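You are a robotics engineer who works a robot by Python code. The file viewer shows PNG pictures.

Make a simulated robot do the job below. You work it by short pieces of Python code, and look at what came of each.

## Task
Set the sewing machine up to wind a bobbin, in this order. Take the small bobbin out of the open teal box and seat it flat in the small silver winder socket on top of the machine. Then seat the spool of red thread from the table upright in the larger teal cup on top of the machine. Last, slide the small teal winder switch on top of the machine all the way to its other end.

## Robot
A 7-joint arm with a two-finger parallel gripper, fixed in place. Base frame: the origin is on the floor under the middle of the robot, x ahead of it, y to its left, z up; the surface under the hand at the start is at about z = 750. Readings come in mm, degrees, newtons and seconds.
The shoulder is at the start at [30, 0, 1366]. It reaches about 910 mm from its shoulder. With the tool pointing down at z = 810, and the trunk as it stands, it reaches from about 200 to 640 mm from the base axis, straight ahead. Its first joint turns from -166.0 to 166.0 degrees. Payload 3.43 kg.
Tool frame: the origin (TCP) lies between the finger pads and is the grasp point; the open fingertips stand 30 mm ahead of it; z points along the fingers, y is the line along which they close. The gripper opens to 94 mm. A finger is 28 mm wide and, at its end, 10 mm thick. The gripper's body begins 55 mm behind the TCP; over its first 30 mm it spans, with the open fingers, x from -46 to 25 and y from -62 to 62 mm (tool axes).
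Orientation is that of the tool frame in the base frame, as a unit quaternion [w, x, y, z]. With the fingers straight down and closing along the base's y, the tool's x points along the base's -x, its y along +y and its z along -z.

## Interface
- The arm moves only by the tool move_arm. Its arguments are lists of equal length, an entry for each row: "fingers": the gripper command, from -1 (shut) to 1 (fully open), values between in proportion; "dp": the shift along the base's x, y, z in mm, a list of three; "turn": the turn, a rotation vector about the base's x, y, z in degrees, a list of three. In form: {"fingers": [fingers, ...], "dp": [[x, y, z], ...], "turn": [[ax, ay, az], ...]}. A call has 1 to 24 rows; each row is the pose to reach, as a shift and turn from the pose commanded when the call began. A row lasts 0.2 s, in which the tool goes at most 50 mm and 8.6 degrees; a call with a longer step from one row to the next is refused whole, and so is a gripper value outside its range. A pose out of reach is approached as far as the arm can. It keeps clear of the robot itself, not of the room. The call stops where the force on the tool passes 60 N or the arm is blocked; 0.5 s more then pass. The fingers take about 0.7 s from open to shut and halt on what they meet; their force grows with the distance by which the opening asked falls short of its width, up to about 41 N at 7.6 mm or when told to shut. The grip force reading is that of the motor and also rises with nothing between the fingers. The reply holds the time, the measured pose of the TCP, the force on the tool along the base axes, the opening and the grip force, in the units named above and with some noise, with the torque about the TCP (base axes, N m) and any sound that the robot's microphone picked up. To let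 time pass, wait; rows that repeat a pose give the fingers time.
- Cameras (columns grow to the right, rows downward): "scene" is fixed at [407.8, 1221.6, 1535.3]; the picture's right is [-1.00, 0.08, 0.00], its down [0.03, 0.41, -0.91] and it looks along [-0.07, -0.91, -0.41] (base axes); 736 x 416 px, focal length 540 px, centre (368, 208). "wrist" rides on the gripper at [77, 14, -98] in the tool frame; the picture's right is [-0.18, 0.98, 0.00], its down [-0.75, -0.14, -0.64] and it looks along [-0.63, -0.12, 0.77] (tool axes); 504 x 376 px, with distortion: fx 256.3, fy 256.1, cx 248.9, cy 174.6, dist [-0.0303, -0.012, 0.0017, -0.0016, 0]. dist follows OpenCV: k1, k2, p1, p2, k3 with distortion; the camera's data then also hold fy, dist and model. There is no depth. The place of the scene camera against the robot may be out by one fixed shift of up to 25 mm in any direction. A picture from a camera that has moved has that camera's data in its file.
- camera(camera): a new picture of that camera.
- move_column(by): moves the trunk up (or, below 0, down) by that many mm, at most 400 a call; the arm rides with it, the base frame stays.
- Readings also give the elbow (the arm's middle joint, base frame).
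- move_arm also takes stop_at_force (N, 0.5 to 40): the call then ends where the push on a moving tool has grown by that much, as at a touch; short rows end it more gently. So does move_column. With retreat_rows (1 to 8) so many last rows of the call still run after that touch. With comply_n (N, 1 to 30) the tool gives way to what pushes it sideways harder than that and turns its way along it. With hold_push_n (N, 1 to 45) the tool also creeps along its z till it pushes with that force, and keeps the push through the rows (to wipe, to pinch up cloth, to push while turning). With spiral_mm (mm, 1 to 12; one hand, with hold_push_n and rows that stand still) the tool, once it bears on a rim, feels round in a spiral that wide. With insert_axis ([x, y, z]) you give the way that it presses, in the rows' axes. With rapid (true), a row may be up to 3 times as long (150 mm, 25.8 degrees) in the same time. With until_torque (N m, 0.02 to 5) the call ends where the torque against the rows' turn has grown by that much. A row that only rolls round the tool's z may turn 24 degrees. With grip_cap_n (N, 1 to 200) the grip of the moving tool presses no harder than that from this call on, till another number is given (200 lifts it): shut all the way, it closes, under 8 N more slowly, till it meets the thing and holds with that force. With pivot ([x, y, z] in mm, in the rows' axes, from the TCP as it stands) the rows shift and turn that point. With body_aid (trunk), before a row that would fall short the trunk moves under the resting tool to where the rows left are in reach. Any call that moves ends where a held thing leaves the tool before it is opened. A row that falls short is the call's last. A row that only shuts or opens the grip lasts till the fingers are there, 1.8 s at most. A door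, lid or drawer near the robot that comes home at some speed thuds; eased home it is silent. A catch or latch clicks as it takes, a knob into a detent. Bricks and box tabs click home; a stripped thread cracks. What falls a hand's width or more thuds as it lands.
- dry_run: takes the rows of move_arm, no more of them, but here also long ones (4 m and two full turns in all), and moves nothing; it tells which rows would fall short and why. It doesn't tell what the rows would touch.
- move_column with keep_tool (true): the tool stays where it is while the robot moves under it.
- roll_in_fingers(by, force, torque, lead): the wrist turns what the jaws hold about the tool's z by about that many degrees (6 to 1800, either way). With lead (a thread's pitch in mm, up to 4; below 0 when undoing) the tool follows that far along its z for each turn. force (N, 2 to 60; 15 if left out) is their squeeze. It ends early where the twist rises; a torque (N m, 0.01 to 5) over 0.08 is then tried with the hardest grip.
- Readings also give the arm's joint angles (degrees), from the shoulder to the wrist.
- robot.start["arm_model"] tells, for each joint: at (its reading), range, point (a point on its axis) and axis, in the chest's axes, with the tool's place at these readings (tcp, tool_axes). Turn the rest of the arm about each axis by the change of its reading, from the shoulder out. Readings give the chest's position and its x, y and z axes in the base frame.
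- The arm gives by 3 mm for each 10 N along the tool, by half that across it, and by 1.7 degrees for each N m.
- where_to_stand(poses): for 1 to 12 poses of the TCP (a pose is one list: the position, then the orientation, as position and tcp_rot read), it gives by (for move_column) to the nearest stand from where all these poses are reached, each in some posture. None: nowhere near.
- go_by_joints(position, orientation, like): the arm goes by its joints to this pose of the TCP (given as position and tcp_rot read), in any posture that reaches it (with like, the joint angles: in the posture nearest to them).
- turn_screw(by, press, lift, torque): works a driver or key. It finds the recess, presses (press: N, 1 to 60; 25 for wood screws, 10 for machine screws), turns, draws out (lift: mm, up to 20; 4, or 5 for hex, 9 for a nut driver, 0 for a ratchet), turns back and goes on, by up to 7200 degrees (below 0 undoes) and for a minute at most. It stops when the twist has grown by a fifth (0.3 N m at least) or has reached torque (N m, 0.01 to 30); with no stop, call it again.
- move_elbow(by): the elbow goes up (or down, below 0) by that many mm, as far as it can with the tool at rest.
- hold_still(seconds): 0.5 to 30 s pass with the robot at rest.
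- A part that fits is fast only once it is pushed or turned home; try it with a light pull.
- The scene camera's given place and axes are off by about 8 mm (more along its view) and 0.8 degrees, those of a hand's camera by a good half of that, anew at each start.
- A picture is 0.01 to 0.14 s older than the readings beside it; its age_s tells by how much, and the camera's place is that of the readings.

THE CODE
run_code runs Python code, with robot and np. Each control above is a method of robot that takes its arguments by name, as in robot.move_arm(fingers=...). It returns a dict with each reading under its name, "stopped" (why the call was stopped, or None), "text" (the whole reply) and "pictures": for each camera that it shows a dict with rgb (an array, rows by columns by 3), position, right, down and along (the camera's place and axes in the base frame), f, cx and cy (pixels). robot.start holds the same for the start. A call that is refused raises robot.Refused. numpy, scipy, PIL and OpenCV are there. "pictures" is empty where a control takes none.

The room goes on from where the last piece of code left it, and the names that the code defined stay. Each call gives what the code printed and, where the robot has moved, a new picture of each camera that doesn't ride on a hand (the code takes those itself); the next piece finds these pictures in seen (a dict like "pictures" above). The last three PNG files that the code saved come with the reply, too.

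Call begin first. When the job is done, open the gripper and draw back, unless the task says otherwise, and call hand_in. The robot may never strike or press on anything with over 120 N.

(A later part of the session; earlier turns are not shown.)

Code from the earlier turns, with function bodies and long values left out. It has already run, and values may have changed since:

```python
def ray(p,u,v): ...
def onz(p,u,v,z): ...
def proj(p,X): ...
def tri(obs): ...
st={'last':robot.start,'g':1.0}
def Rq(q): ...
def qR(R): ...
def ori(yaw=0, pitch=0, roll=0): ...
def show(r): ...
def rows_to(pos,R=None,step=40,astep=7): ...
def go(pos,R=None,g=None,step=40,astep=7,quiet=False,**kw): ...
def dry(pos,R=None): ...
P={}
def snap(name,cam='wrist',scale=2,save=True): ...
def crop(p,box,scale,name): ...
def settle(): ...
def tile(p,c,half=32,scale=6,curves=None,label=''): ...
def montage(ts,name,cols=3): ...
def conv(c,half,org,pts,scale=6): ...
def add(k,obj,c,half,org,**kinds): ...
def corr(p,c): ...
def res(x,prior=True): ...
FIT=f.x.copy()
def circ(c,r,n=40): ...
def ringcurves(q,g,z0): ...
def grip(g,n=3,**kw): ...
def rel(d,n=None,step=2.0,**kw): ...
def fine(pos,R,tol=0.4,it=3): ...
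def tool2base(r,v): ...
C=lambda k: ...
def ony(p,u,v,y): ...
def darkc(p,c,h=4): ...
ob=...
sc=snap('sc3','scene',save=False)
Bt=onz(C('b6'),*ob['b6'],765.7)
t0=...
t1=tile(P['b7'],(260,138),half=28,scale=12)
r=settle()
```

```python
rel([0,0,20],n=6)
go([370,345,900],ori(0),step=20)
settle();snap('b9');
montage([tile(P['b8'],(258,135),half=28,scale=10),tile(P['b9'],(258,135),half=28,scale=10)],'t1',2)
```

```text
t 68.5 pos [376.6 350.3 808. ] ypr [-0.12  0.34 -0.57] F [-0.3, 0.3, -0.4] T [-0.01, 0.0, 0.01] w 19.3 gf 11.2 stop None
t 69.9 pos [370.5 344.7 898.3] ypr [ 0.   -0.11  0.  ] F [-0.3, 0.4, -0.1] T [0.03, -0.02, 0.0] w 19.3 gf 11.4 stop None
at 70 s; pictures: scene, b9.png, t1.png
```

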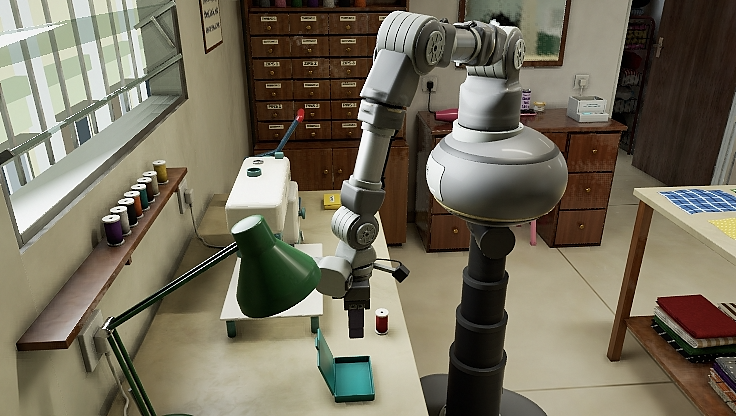

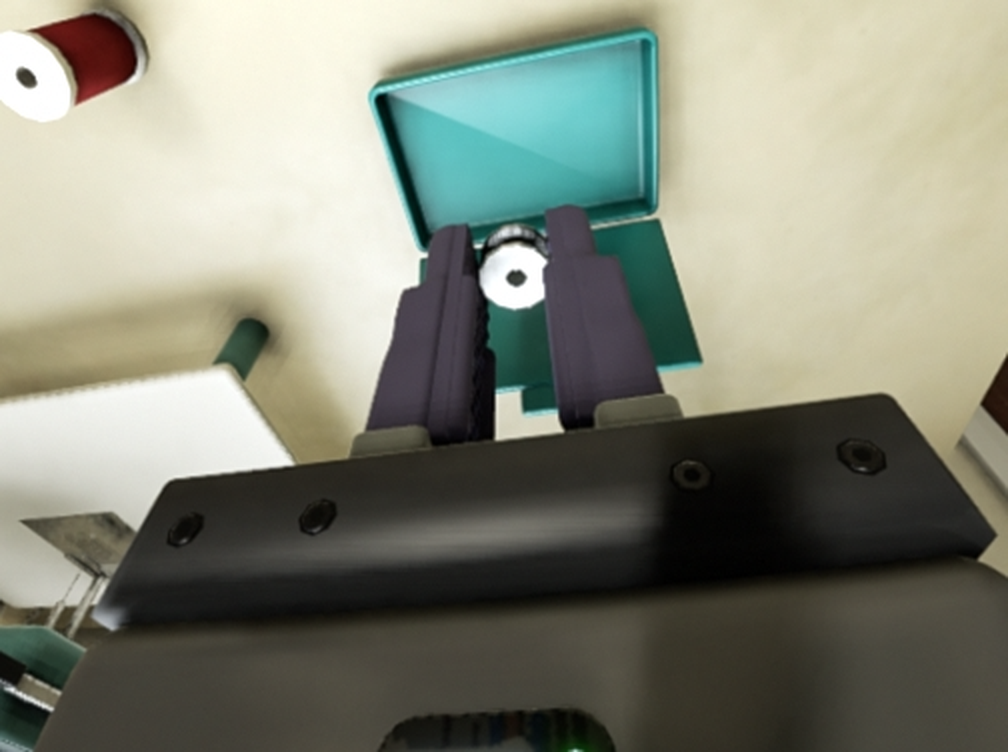

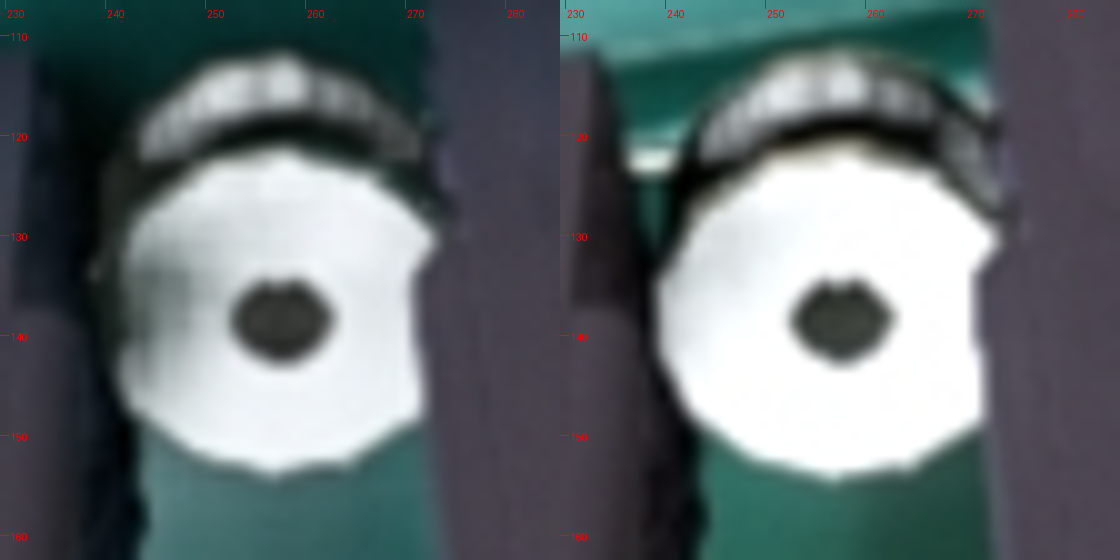

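```python
def intool(k,X): p=P[k];return Rq(p['q']).inv().apply(np.array(X)-p['tcp'])
hb=darkc(P['b8'],(257.6,138.5),8)
Bt=onz(C('b8'),*hb,765.7);BT=intool('b8',Bt);print(hb,Bt,BT)
go([350,240,1020],ori(0),step=30)
go([370,120,1140],ori(0),step=30)
go([600,-235,1140],ori(0),step=30)
go([613,-250,1095],ori(0),step=15)
r=settle();show(r);snap('p1');
```

```text
(np.float64(257.576472538402), np.float64(138.5802851143773)) [377.78 350.91 765.7 ] [-1.03 -1.05 23.91]
t 72.2 pos [ 349.4  241.7 1022.1] ypr [ 0.34 -0.35  0.57] F [0.2, -0.4, -0.3] T [0.02, 0.01, 0.03] w 19.3 gf 11.7 stop None
t 74.0 pos [ 368.8  119.3 1140.1] ypr [ 0.11  0.23 -0.11] F [1.1, 0.7, -0.5] T [0.0, 0.01, 0.0] w 19.3 gf 10.7 stop None
t 77.5 pos [ 601.7 -231.9 1140.9] ypr [-0.46  0.    0.  ] F [-0.4, -0.8, -0.1] T [0.01, 0.01, 0.0] w 19.3 gf 11.4 stop None
t 78.8 pos [ 613.  -252.9 1094.8] ypr [0.   0.11 0.  ] F [0.5, -0.2, -0.2] T [-0.03, 0.0, 0.02] w 19.3 gf 11.1 stop None
t 79.3 pos [ 612.9 -253.3 1094.7] ypr [0. 0. 0.] F [0.2, 0.0, -0.5] T [0.01, -0.01, 0.02] w 19.3 gf 11.3 stop None
at 79 s; pictures: scene, p1.png
```

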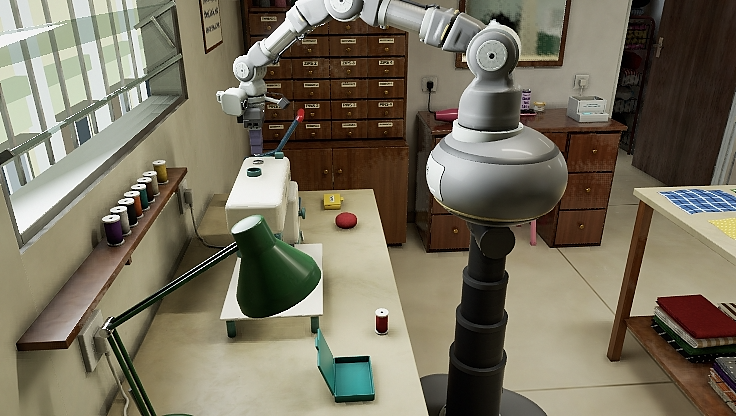

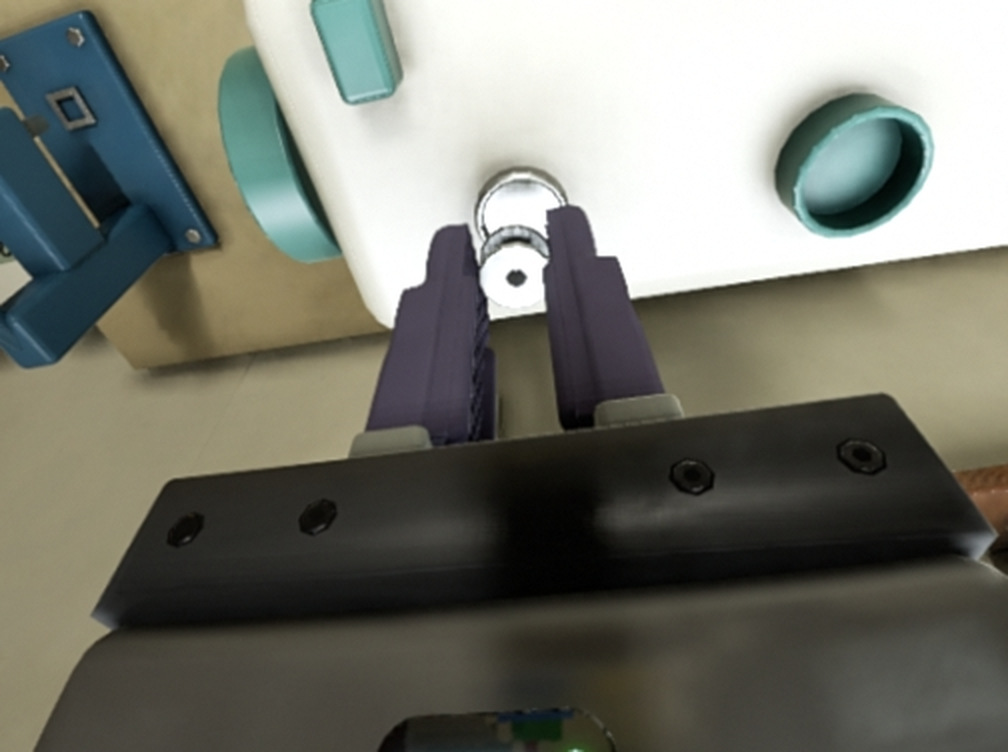

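```python
SK=np.array([FIT[7],FIT[8],1035.0])
def ov(k):
    q=C(k);p=P[k]
    bb=p['tcp']+Rq(p['q']).apply(BT+[0,0,11.7])
    print(k,'bobbin bottom',bb,'err',bb-SK)
    cv=ringcurves(q,FIT[7:12],FIT[6])+[(proj(q,circ((bb[0],bb[1],1035),10.3)),'magenta')]
    return tile(p,proj(q,SK)[0],half=34,scale=9,curves=cv)
t0=ov('p1')
rel([0,2,-13],n=6)
r=settle();show(r);snap('p2',save=False)
montage([t0,ov('p2')],'t1',2)
```

```text
p1 bobbin bottom [ 613.93 -254.35 1059.09] err [ 0.26 -4.49 24.09]
t 80.8 pos [ 614.  -250.8 1081.4] ypr [0.   0.11 0.  ] F [0.8, 0.0, -0.8] T [-0.03, 0.01, 0.03] w 19.3 gf 11.0 stop None
t 81.3 pos [ 614.2 -250.8 1081.5] ypr [0. 0. 0.] F [0.0, 0.1, 0.1] T [0.01, 0.01, 0.04] w 19.3 gf 11.3 stop None
p2 bobbin bottom [ 615.23 -251.85 1045.89] err [ 1.56 -1.99 10.89]
at 81 s; pictures: scene, t1.png
```

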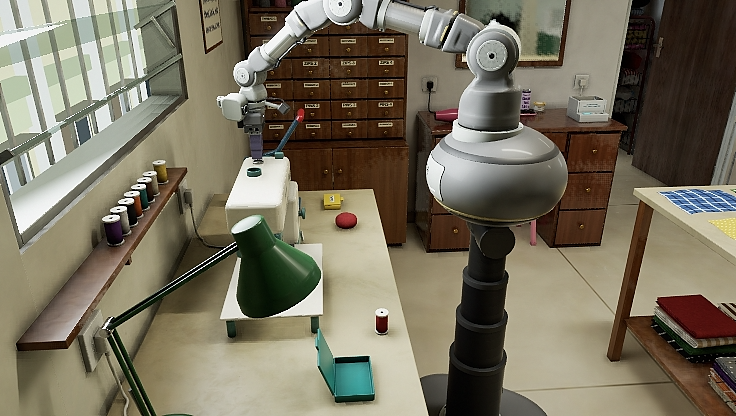

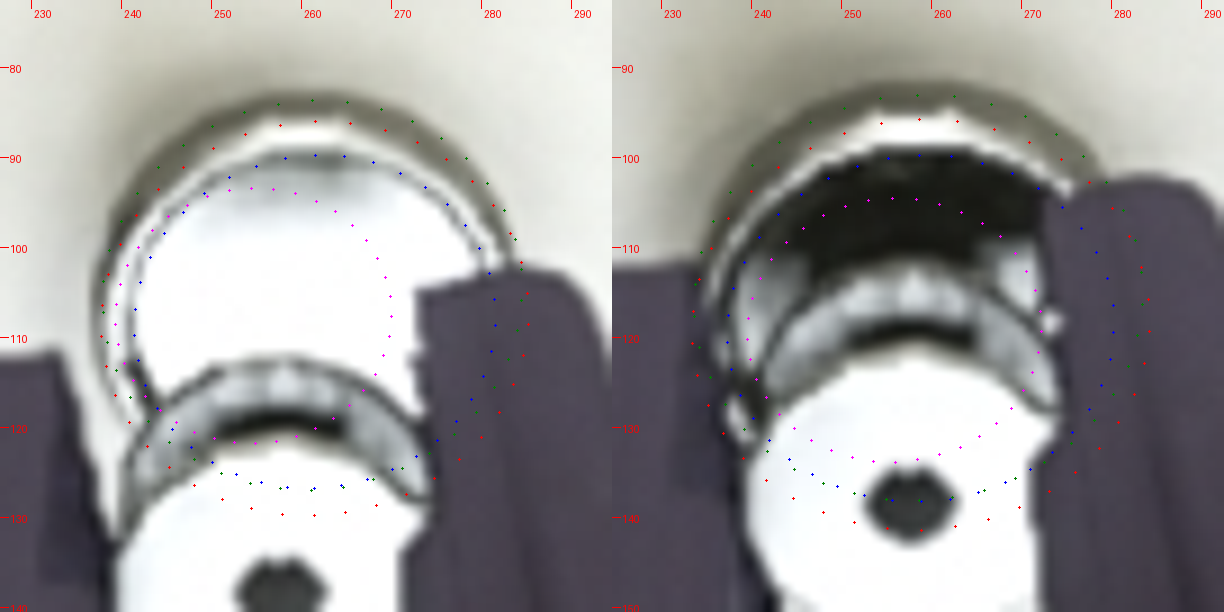

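```python
rel([-2.0,1.6,-3],n=4)
r=settle();show(r);snap('p3',save=False)
montage([ov('p3')],'t1',1)
```

```text
t 82.4 pos [ 611.5 -249.9 1076.8] ypr [0. 0. 0.] F [-0.6, -0.3, 0.9] T [-0.01, -0.01, 0.0] w 19.3 gf 11.1 stop None
t 82.9 pos [ 611.6 -249.6 1076.5] ypr [0. 0. 0.] F [0.7, 0.2, -0.8] T [-0.03, 0.01, 0.01] w 19.3 gf 11.3 stop None
p3 bobbin bottom [ 612.63 -250.65 1040.89] err [-1.04 -0.79  5.89]
at 83 s; pictures: scene, t1.png
```

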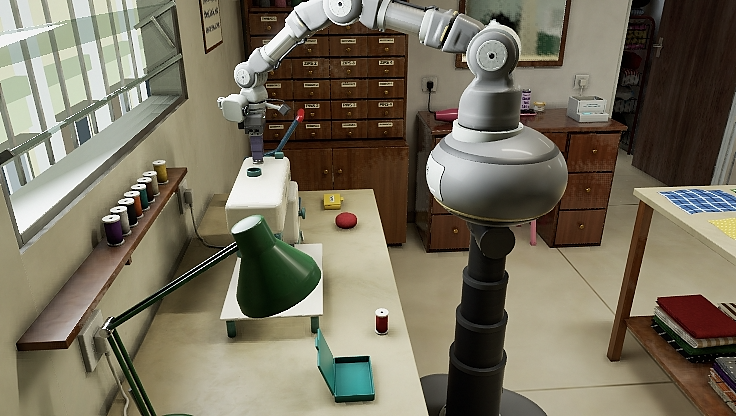

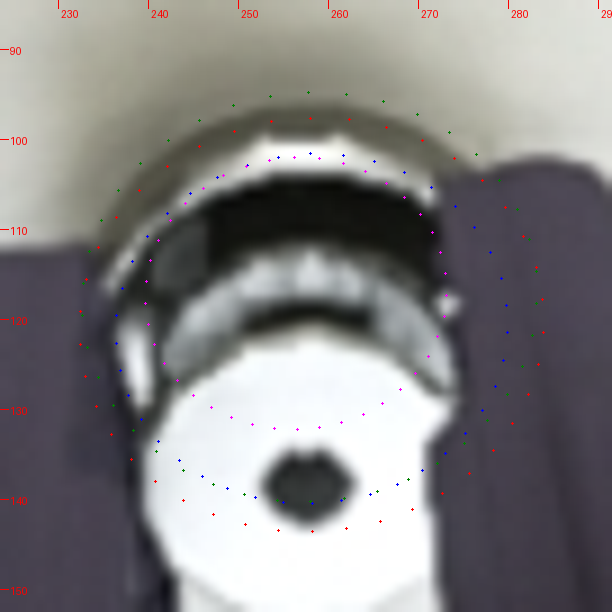

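```python
rel([1.1,0.5,0],n=3)
r=settle();show(r);snap('p4',save=False);t0=ov('p4')
rel([0,0,-10],n=14,stop_at_force=2.5)
r=settle();show(r);snap('p5')
montage([t0,ov('p5')],'t1',2)
```

```text
t 83.8 pos [ 612.1 -250.4 1076.7] ypr [0. 0. 0.] F [0.4, 0.4, 0.1] T [0.05, -0.01, 0.02] w 19.3 gf 11.9 stop None
t 84.3 pos [ 612.2 -250.3 1076.6] ypr [0. 0. 0.] F [0.4, 0.5, -1.4] T [0.01, -0.01, -0.03] w 19.3 gf 11.4 stop None
p4 bobbin bottom [ 613.23 -251.35 1040.99] err [-0.44 -1.49  5.99]
t 86.7 pos [ 611.6 -249.8 1073.9] ypr [0.   0.11 0.  ] F [-1.4, -0.8, 2.0] T [0.0, 0.04, 0.0] w 19.3 gf 10.7 stop stopped in row 10: the force on the tool changed by as much as was asked; the commanded pose now lies on the row's line, as far along as the tool got
t 87.2 pos [ 611.6 -249.8 1073.9] ypr [0.   0.11 0.  ] F [-0.4, 0.3, 1.1] T [0.04, 0.0, -0.03] w 19.3 gf 11.1 stop None
p5 bobbin bottom [ 612.56 -250.85 1038.29] err [-1.11 -0.99  3.29]
at 87 s; pictures: scene, p5.png, t1.png
```

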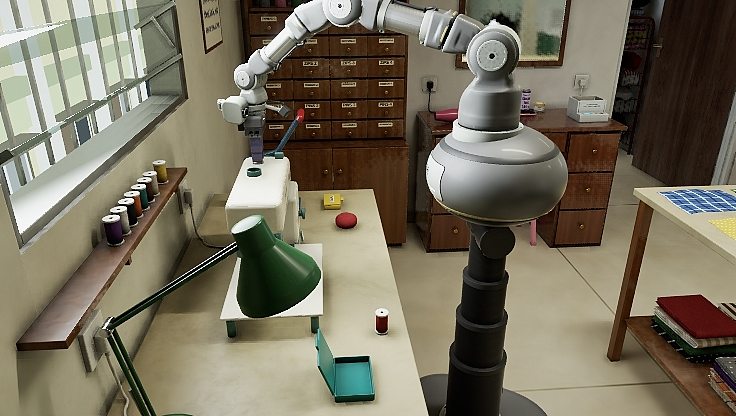

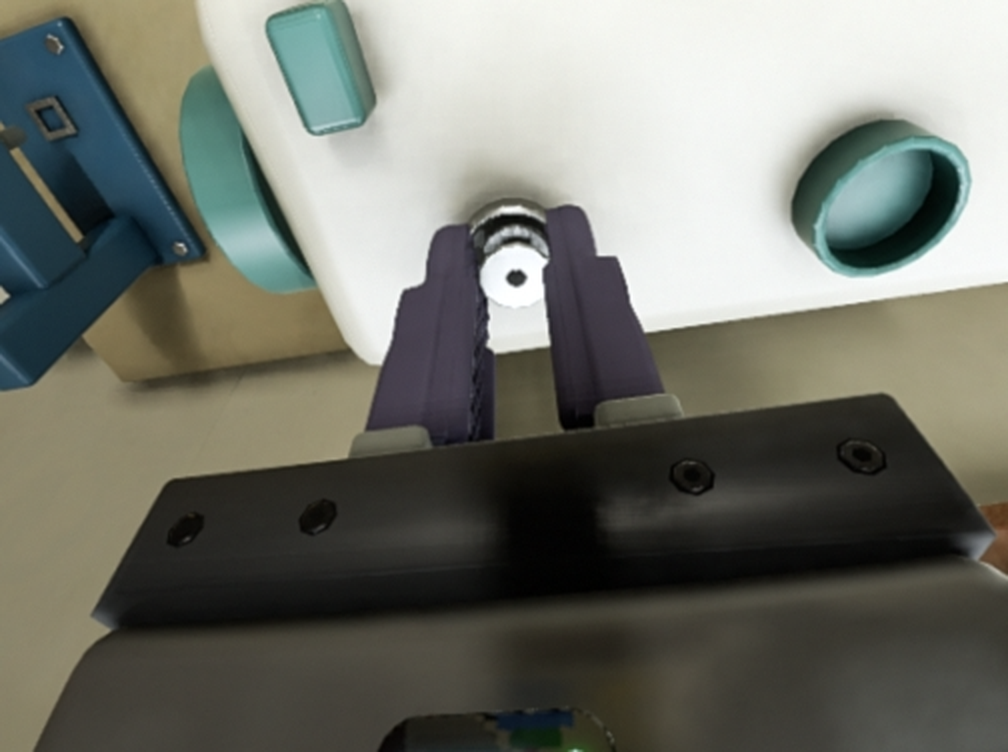

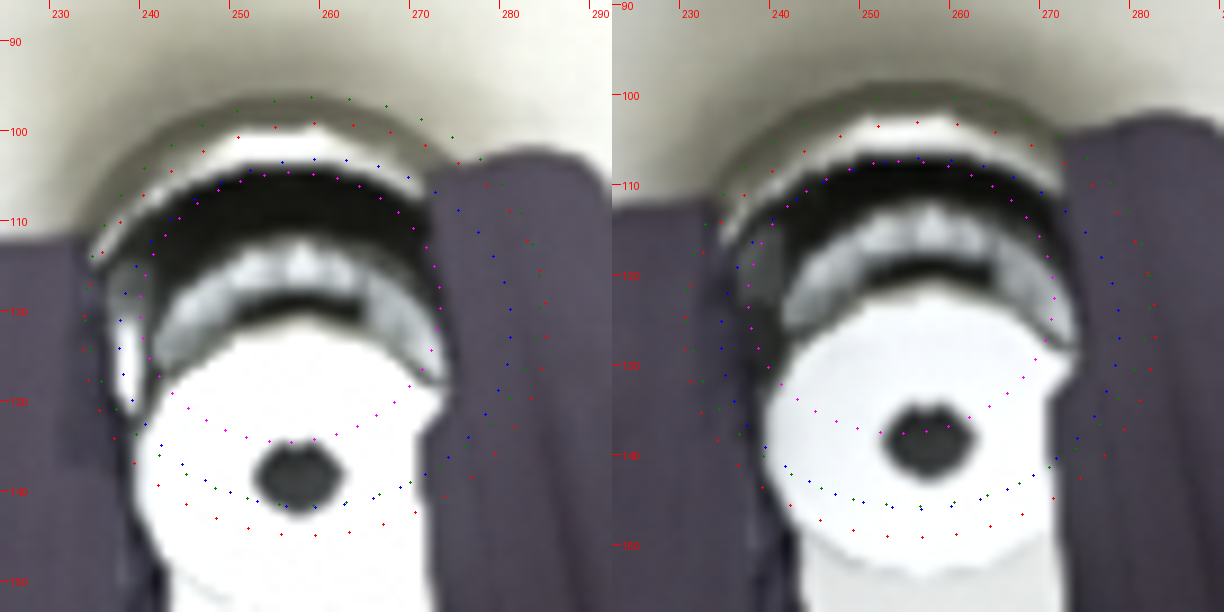

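```python
rel([0,0,-4],n=8,stop_at_force=3)
r=settle();show(r);snap('p6',save=False)
montage([ov('p6')],'t1',1)
```

```text
t 88.9 pos [ 611.6 -249.8 1073.9] ypr [0.   0.11 0.  ] F [-0.3, -0.1, 1.2] T [-0.01, 0.05, 0.01] w 19.3 gf 11.2 stop stopped in row 6: the force on the tool changed by as much as was asked; the commanded pose now lies on the row's line, as far along as the tool got
t 89.4 pos [ 611.2 -249.8 1073.9] ypr [0. 0. 0.] F [0.5, 0.7, 1.5] T [0.0, -0.05, 0.01] w 19.3 gf 11.2 stop None
p6 bobbin bottom [ 612.23 -250.85 1038.29] err [-1.44 -0.99  3.29]
at 89 s; pictures: scene, t1.png
```

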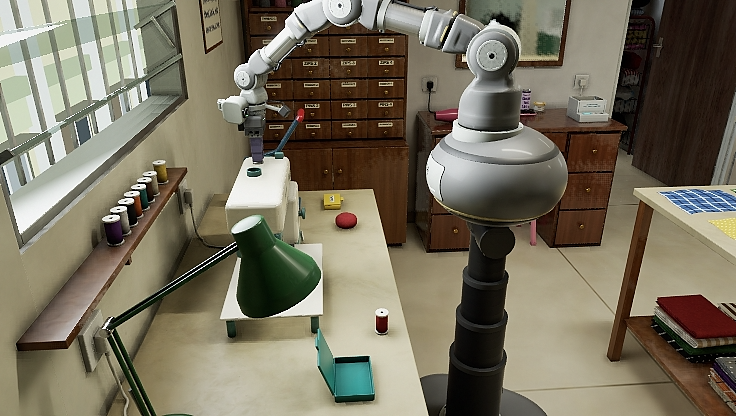

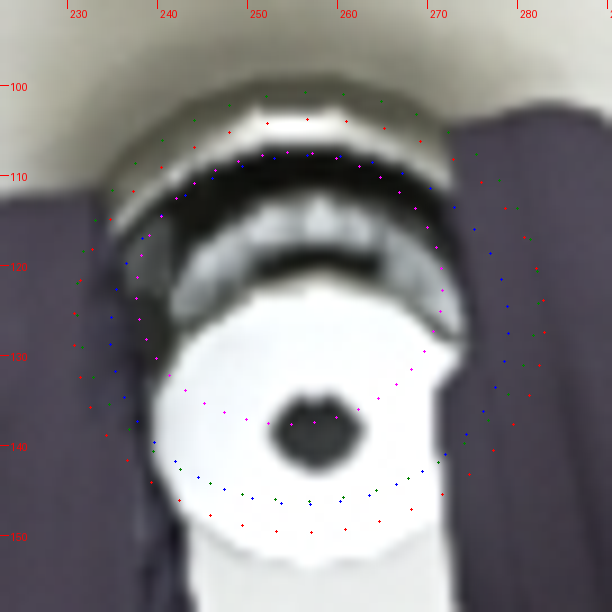

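```python
grip(-0.3,n=5)
snap('p7',save=False)
rel([0,0,35],n=6)
grip(0.6)
settle();snap('p8')
go([610,-245,1112],ori(-75));settle();snap('p9')
ts=[]
for k in ['p7','p8','p9']:
    q=C(k);ts.append(tile(P[k],proj(q,SK+[0,0,8])[0],half=32,scale=7))
montage(ts,'t1',3)
```

```text
t 90.9 pos [ 611.5 -250.  1073.5] ypr [0. 0. 0.] F [0.0, 0.2, -0.1] T [-0.03, 0.01, 0.03] w 33.2 gf 0.0 stop None
t 92.6 pos [ 611.6 -250.5 1107.9] ypr [0. 0. 0.] F [-0.6, -0.1, 0.0] T [-0.04, -0.02, 0.01] w 33.2 gf 0.0 stop None
t 93.8 pos [ 612.6 -251.2 1108.2] ypr [0.   0.11 0.  ] F [-0.4, -0.2, -0.9] T [0.02, 0.0, 0.0] w 74.8 gf 0.0 stop None
t 97.2 pos [ 610.3 -244.1 1111.8] ypr [-74.72  -0.23  -0.11] F [0.7, -0.1, 0.2] T [-0.03, 0.01, -0.03] w 74.8 gf 0.2 stop None
at 98 s; pictures: scene, p8.png, p9.png, t1.png
```

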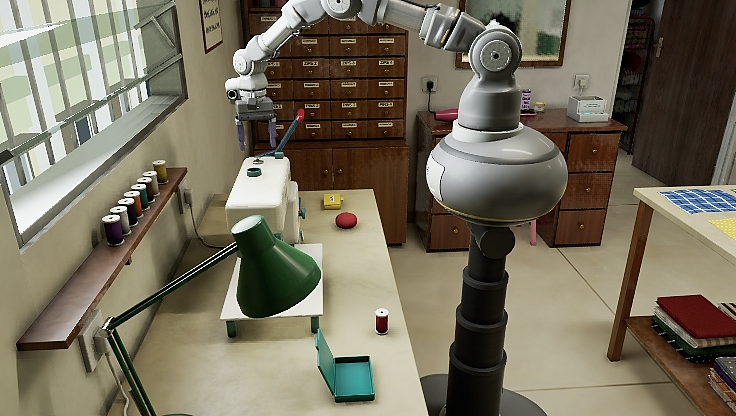

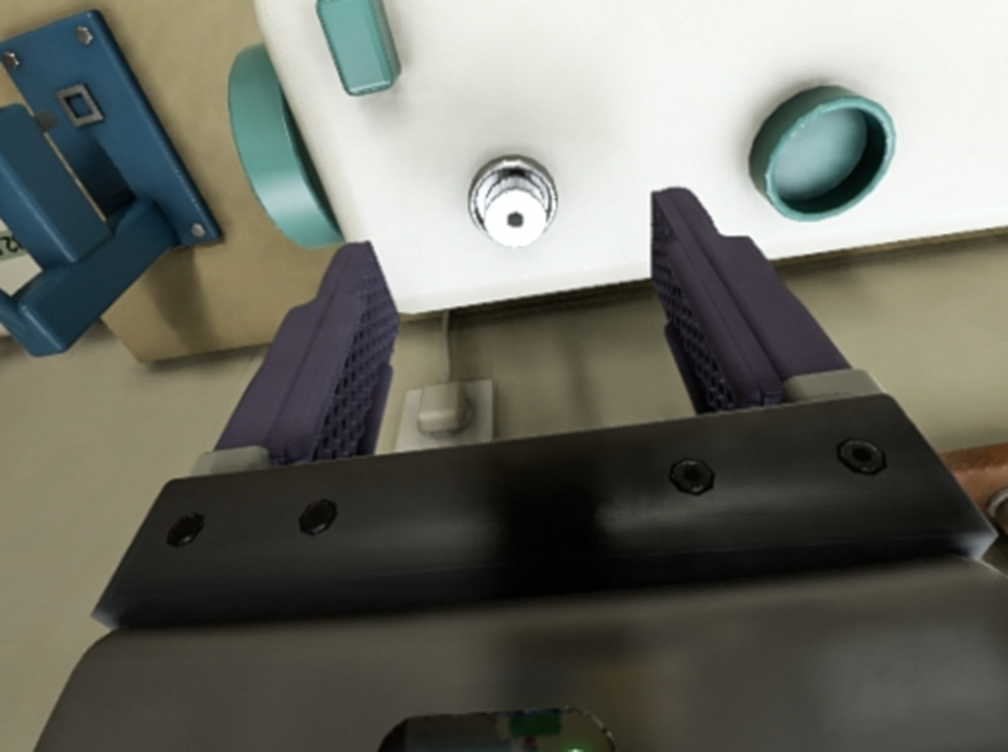

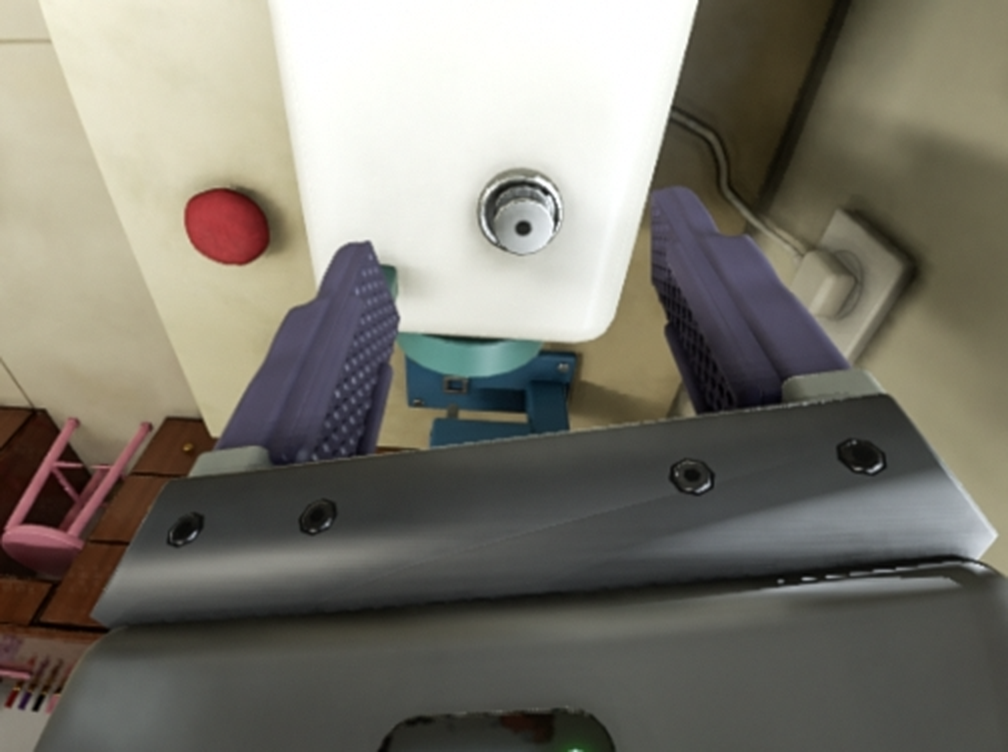

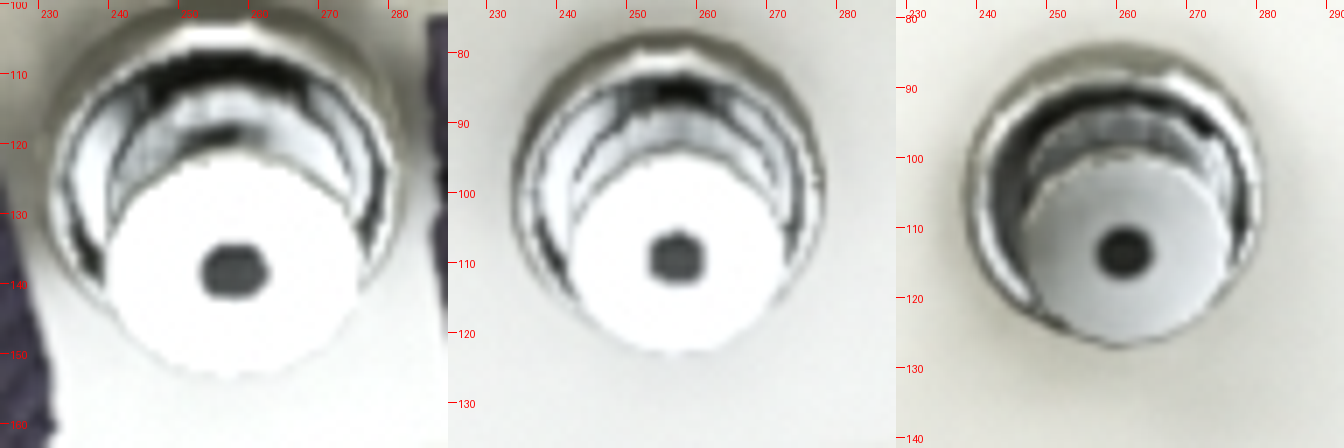

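```python
go([590,-215,1150],ori(0))
go([370,120,1150],ori(0))
go([310,180,960],ori(0),step=30)
settle();snap('s1',save=False)
go([275,186,890],ori(0),step=20)
settle();snap('s2')
go([301,187,865],ori(0),step=10)
settle();snap('s3')
print(st['last']['text'])
```

```text
t 100.4 pos [ 588.7 -214.4 1151.7] ypr [-0.23 -0.11  0.11] F [0.7, 0.9, -0.2] T [0.0, 0.01, 0.0] w 74.8 gf 0.0 stop None
t 102.9 pos [ 370.6  117.3 1149.8] ypr [ 0.23  0.   -0.34] F [0.2, -0.5, -0.2] T [-0.01, -0.01, 0.01] w 74.8 gf 0.1 stop None
t 104.9 pos [308.6 182.3 960.6] ypr [-0.23  0.23 -0.  ] F [0.3, -0.2, 0.2] T [-0.02, 0.01, 0.01] w 74.8 gf 0.1 stop None
t 106.7 pos [274.5 186.2 888.8] ypr [ 0.23 -0.11 -0.11] F [-0.8, 0.0, 0.0] T [-0.02, 0.01, -0.01] w 74.8 gf 0.0 stop None
t 108.5 pos [302.  186.6 865.7] ypr [-0.34  0.    0.  ] F [0.3, -1.0, 0.7] T [-0.03, 0.01, -0.01] w 74.8 gf 0.0 stop None
time_s: 109.0
position: [302.3, 186.8, 865.8]
tcp_rot: [0.0, 0.003, 1.0, 0.0]
force: [-0.5, -0.4, -0.9]
mean force: [-0.02, -0.01, 0.03]
ft_torque: [0.0, -0.01, -0.01]
grip_width: 74.8
grasp_force: 0.0
joint angles: [-31.5, 77.7, 2.7, 114.3, 12.6, -12.3, 20.2]
elbow: [338.6, 192.3, 1406.9]
trunk travel left (down, up): [-375.0, 215.0]
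chest position: [1.6, 0.8, 1366.1]
chest axes: [[1.0, 0.0, -0.0002], [0.0, 1.0, -0.0001], [0.0002, 0.0001, 1.0]]
at 109 s; pictures: scene, s2.png, s3.png
```

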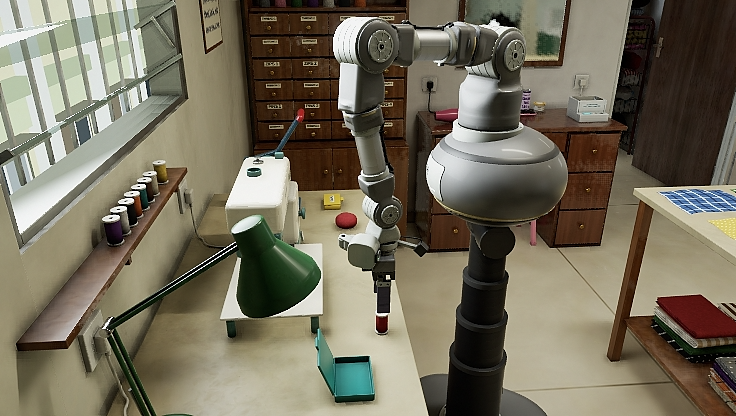

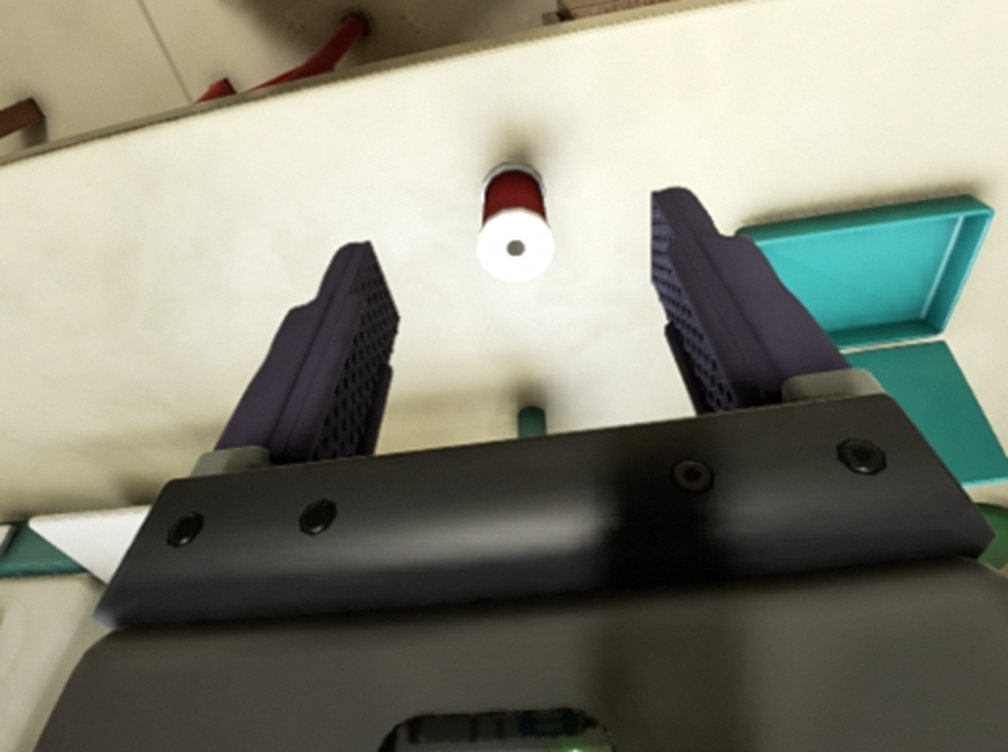

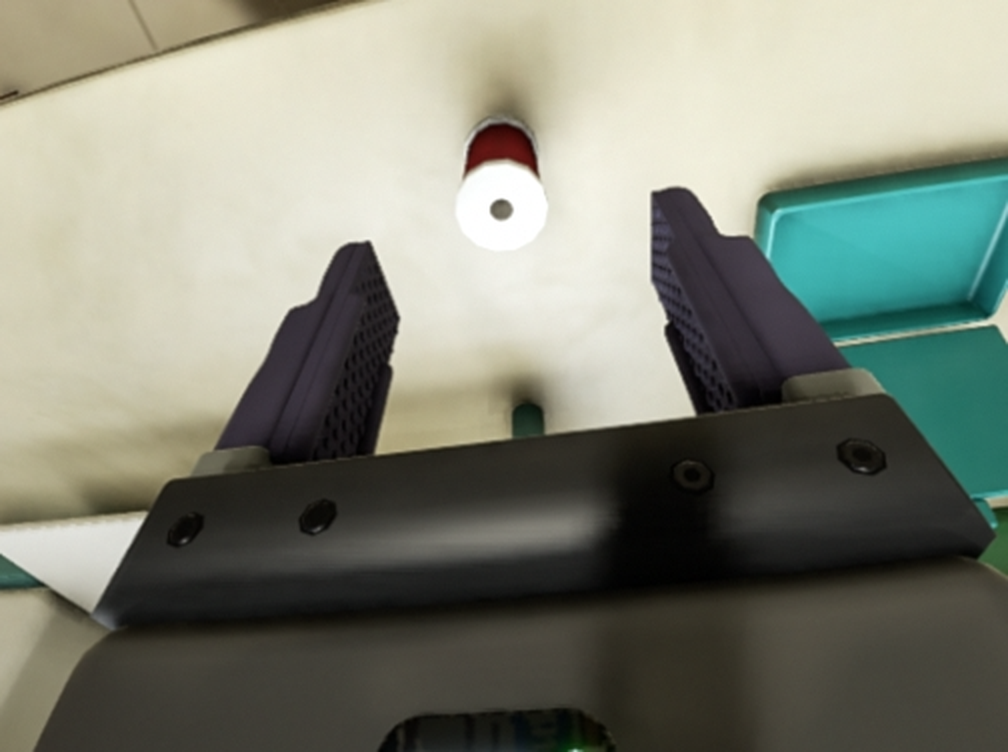

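```python
SP0=np.array([301,186.5,806.])
os_={}
for k,h in [('b1',5),('b2',7),('b9',8),('s1',6),('s2',7),('s3',8)]:
    c=proj(C(k),SP0)[0]
    c=darkc(P[k],c,h);c=darkc(P[k],c,h);os_[k]=c
print(os_)
SP,e=tri([(C(k),*uv) for k,uv in os_.items()]);print(SP,e)
for z in (802,805,808): print(z,[onz(C(k),*os_[k],z)[:2] for k in os_])
montage([tile(P[k],proj(C(k),SP-[0,0,20])[0],half=42,scale=6,curves=[(proj(C(k),circ(SP,15)),'red'),(proj(C(k),circ((SP[0],SP[1],750),15)),'blue')]) for k in ['b2','s1','s2','s3']],'t1',2)
```

```text
{'b1': (np.float64(212.16034463466488), np.float64(27.347543918540897)), 'b2': (np.float64(45.239277652370205), np.float64(36.89983069977426)), 'b9': (np.float64(12.774387549707889), np.float64(38.48320977956699)), 's1': (np.float64(253.99853587115666), np.float64(54.85624084919473)), 's2': (np.float64(257.314161692892), np.float64(123.6622742423068)), 's3': (np.float64(249.97075062273697), np.float64(104.15359133047431))}
[301.32 183.97 802.93] [1.78, 0.83, 0.87, 0.68, 1.05, 1.57]
802 [array([301.75, 185.61]), array([301.35, 182.23]), array([302.22, 183.32]), array([300.89, 184.12]), array([302.86, 183.34]), array([300.26, 183.16])]
805 [array([301.27, 186.05]), array([301.19, 184.49]), array([302.11, 185.93]), array([300.1 , 184.18]), array([301.18, 183.51]), array([298.88, 183.38])]
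808 [array([300.79, 186.49]), array([301.03, 186.75]), array([302.01, 188.54]), array([299.31, 184.25]), array([299.51, 183.67]), array([297.5, 183.6])]
at 109 s; pictures: t1.png
```

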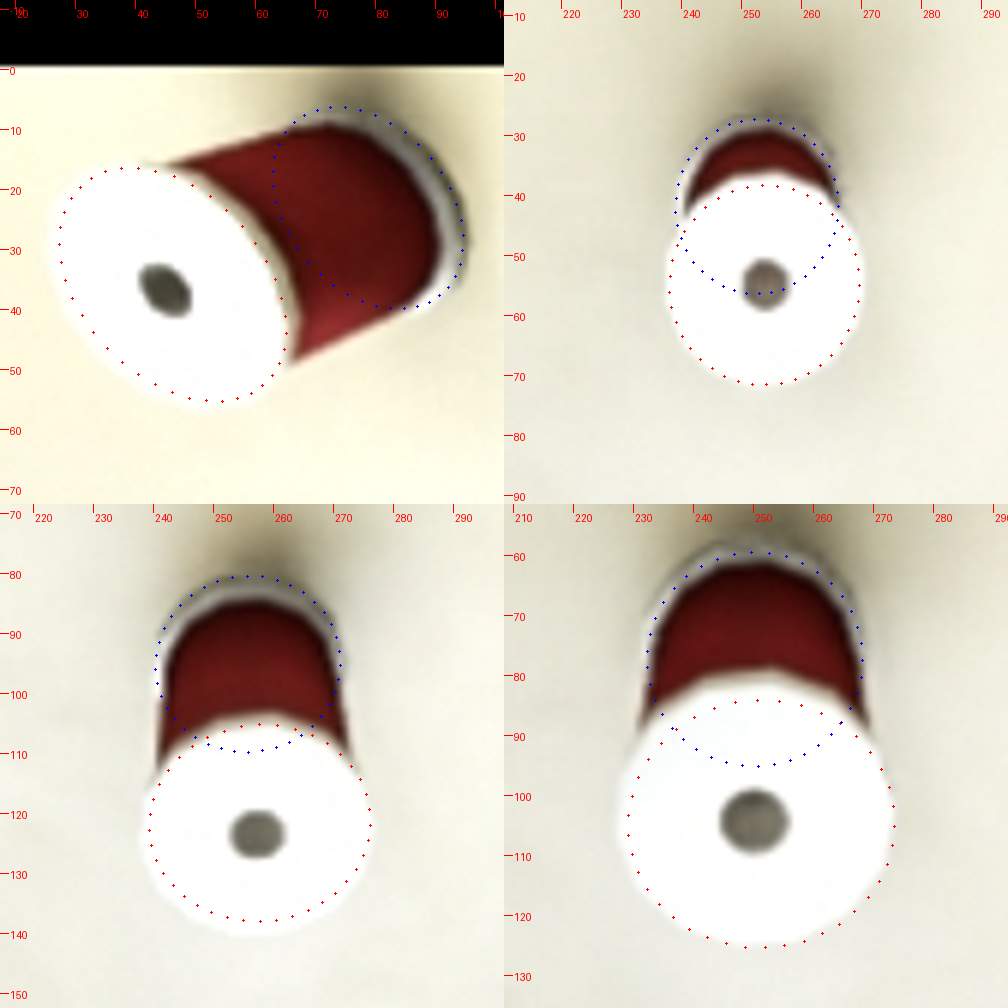

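```python
go([301,184,835],ori(0),g=0.2,step=10,stop_at_force=4)
go([300.7,184,804],ori(0),step=5,stop_at_force=4)
r=settle();show(r);snap('s4')
c=darkc(P['s4'],proj(C('s4'),SP)[0],9);c=darkc(P['s4'],c,9);print(c,onz(C('s4'),*c,803),intool('s4',onz(C('s4'),*c,803)))
montage([tile(P['s4'],proj(C('s4'),SP-[0,0,20])[0],half=60,scale=6,curves=[(proj(C('s4'),circ(SP,15.5)),'red'),(proj(C('s4'),circ((SP[0],SP[1],750),15.5)),'blue')])],'t1',1)
```

```text
t 110.7 pos [301.2 183.5 835.5] ypr [0.   0.23 0.34] F [-0.4, 1.3, 0.1] T [0.01, -0.04, 0.01] w 56.5 gf 0.0 stop None
t 112.6 pos [299.5 184.9 803.2] ypr [ 0.12 -0.34 -0.23] F [0.0, -0.2, 0.1] T [-0.01, -0.03, 0.02] w 56.5 gf 0.1 stop None
t 113.1 pos [299.4 185.2 802.8] ypr [ 0.12 -0.34 -0.23] F [0.0, -0.2, -0.6] T [0.01, -0.01, 0.01] w 56.5 gf 0.0 stop None
(np.float64(255.9726465451504), np.float64(163.8247607802622)) [303.57 183.85 803.  ] [-4.17 -1.36 -0.17]
at 113 s; pictures: scene, s4.png, t1.png
```

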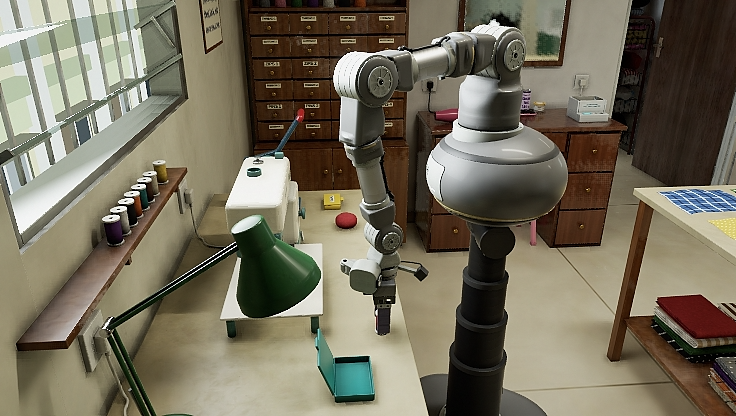

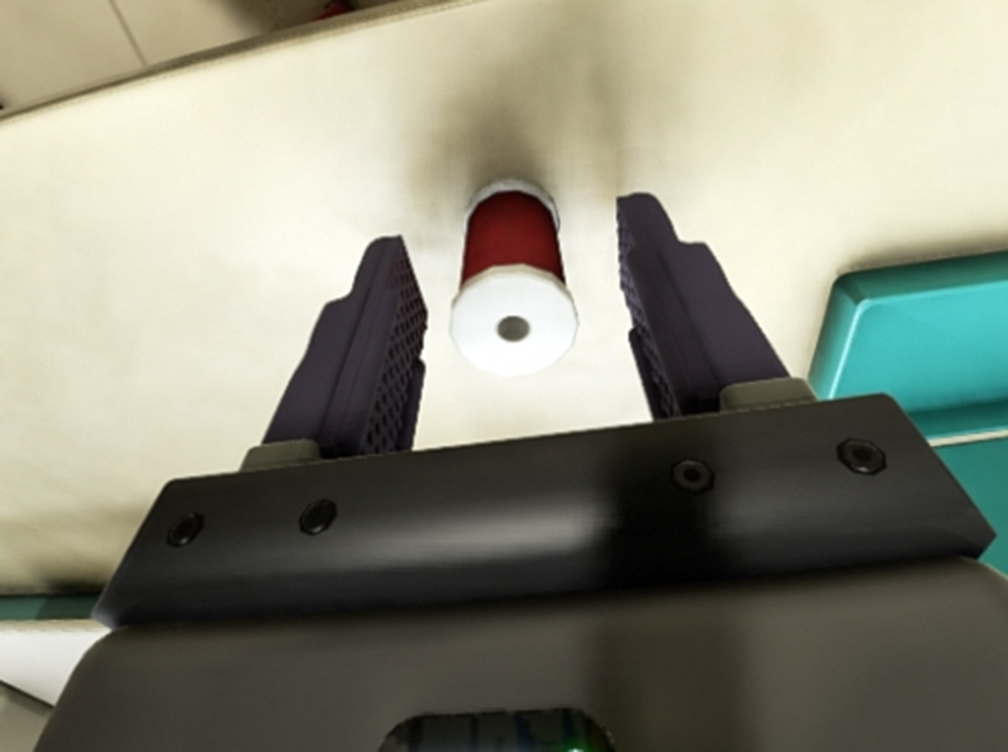

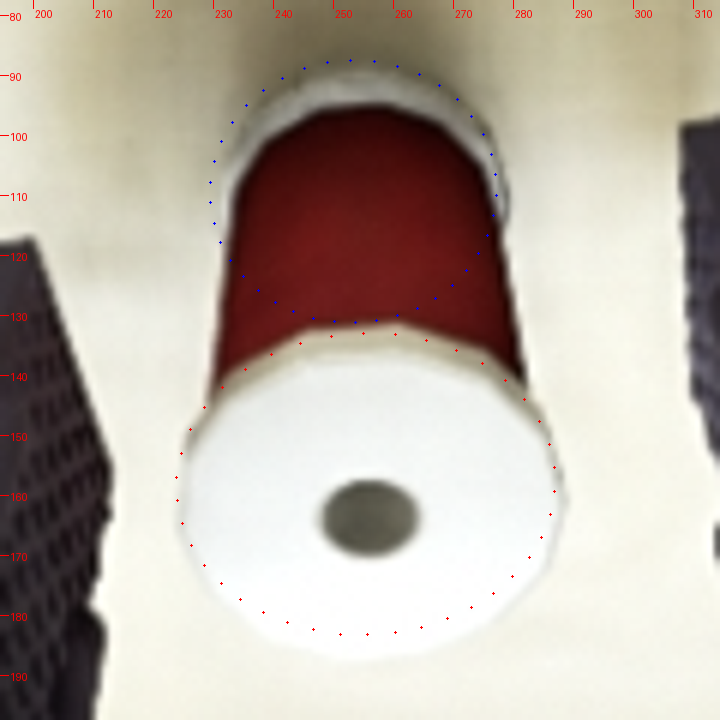

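```python
rel([2.3,0,0],n=3)
grip(-0.12,n=3)
r=settle();show(r);snap('s5',save=False)
grip(-1,n=6,grip_cap_n=16)
r=settle();show(r);snap('s6')
for k in ['s5','s6']:
    c=darkc(P[k],(256,160),10);c=darkc(P[k],c,10);print(c,onz(C(k),*c,803),intool(k,onz(C(k),*c,803)))
montage([tile(P[k],(256,138),half=56,scale=6) for k in ['s5','s6']],'t1',2)
```

```text
t 114.0 pos [301.6 185.5 804.2] ypr [ 0.12 -0.34 -0.23] F [-0.7, 0.5, -0.5] T [-0.01, 0.02, 0.01] w 56.5 gf 0.1 stop None
t 115.5 pos [301.5 185.9 803.9] ypr [ 0.12 -0.34 -0.23] F [-0.3, -1.1, -0.3] T [-0.01, 0.05, -0.04] w 41.6 gf 0.1 stop None
t 116.0 pos [301.5 185.9 804. ] ypr [ 0.12 -0.34 -0.23] F [0.2, -0.6, 0.0] T [0.0, 0.04, 0.02] w 41.6 gf 0.1 stop None
t 118.4 pos [302.  185.3 804.2] ypr [ 0.12 -0.34 -0.23] F [0.4, -0.2, 1.2] T [0.01, -0.01, 0.04] w 29.1 gf 13.7 stop None
t 118.9 pos [302.  185.3 804.2] ypr [ 0.12 -0.34 -0.23] F [-0.4, 0.4, 1.2] T [0.05, -0.03, 0.02] w 29.1 gf 13.4 stop None
(np.float64(254.01144280649885), np.float64(160.6297649844646)) [301.96 181.9  803.  ] [-0.44 -4.    1.02]
(np.float64(257.0788508907602), np.float64(159.35535888182392)) [303.79 182.33 803.  ] [-1.78 -2.97  1.22]
at 119 s; pictures: scene, s6.png, t1.png
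```

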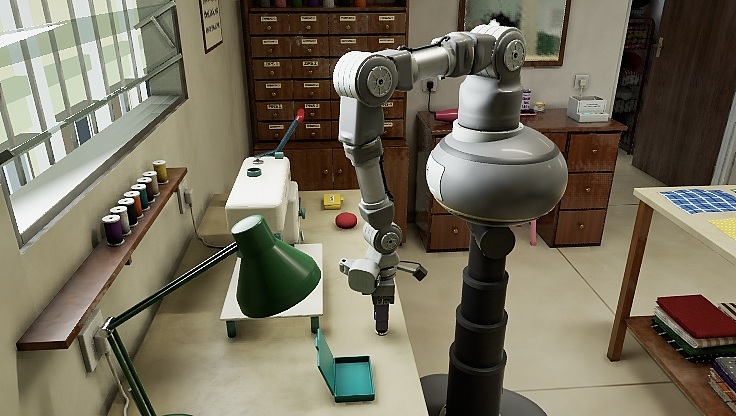

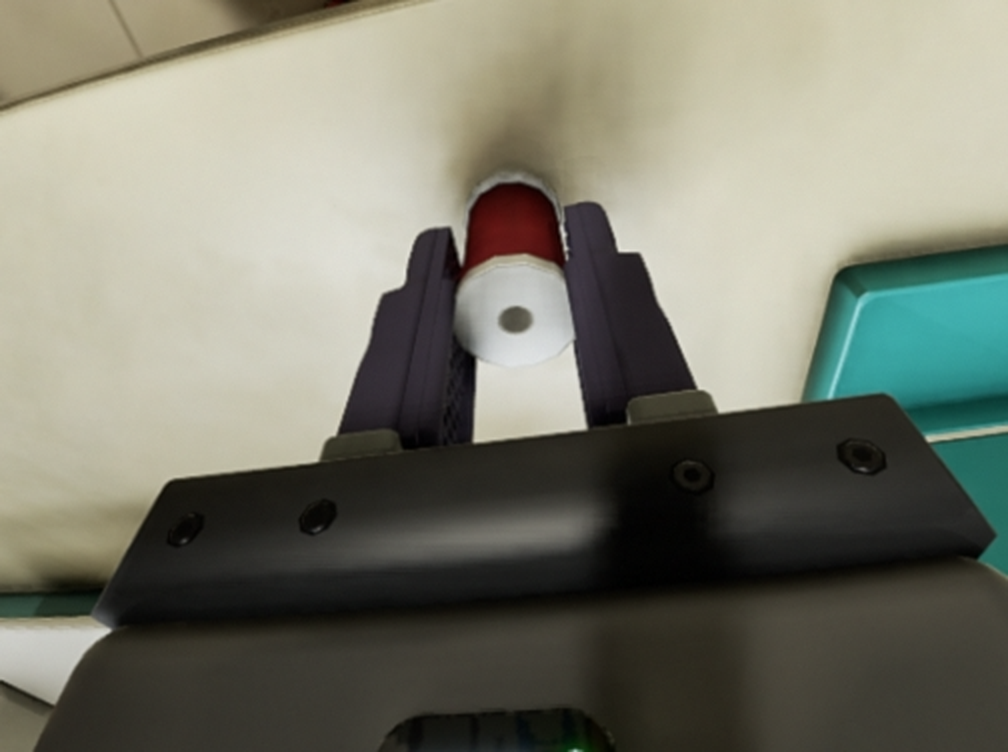

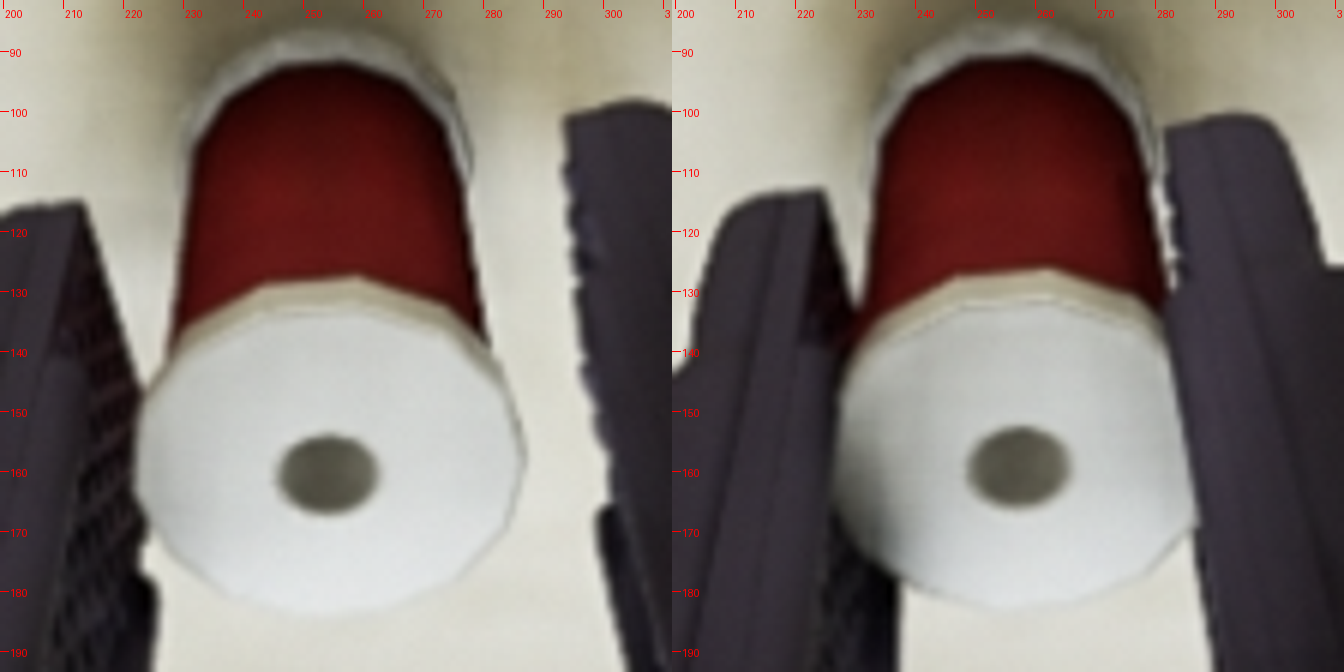

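```python
rel([0,0,25],n=6)
go([305,183,900],ori(0),step=20)
settle();snap('s7',save=False)
go([360,130,1170],ori(0),step=30)
go([600,-140,1170],ori(0),step=30)
go([611,-147.5,1130],ori(0),step=10)
r=settle();show(r);snap('q1')
montage([tile(P[k],(256,128),half=62,scale=5) for k in ['s6','s7','q1']],'t1',3)
```

```text
t 120.5 pos [303.1 185.4 827.3] ypr [ 0.12 -0.34 -0.23] F [-0.1, 0.0, -0.3] T [-0.02, 0.01, 0.02] w 29.1 gf 13.4 stop None
t 121.9 pos [305.7 182.6 899.1] ypr [-0.    0.11 -0.23] F [0.1, 0.2, -0.6] T [0.02, 0.02, 0.0] w 29.1 gf 13.8 stop None
t 124.9 pos [ 359.4  130.4 1170.5] ypr [0.   0.11 0.46] F [0.1, -0.4, -0.1] T [0.01, -0.03, 0.0] w 29.1 gf 13.6 stop None
t 128.1 pos [ 599.6 -141.2 1171. ] ypr [ 0.11 -0.11 -0.11] F [0.0, 0.4, -1.3] T [-0.03, 0.01, 0.01] w 29.1 gf 14.3 stop None
t 129.6 pos [ 611.4 -146.4 1130.7] ypr [ 0.11 -0.11 -0.11] F [0.6, -0.4, -1.7] T [0.02, -0.02, -0.03] w 29.1 gf 13.6 stop None
t 130.1 pos [ 611.3 -146.4 1130.5] ypr [ 0.11 -0.11 -0.11] F [-0.5, -0.1, -0.1] T [-0.01, -0.02, 0.02] w 29.1 gf 13.5 stop None
at 130 s; pictures: scene, q1.png, t1.png
```

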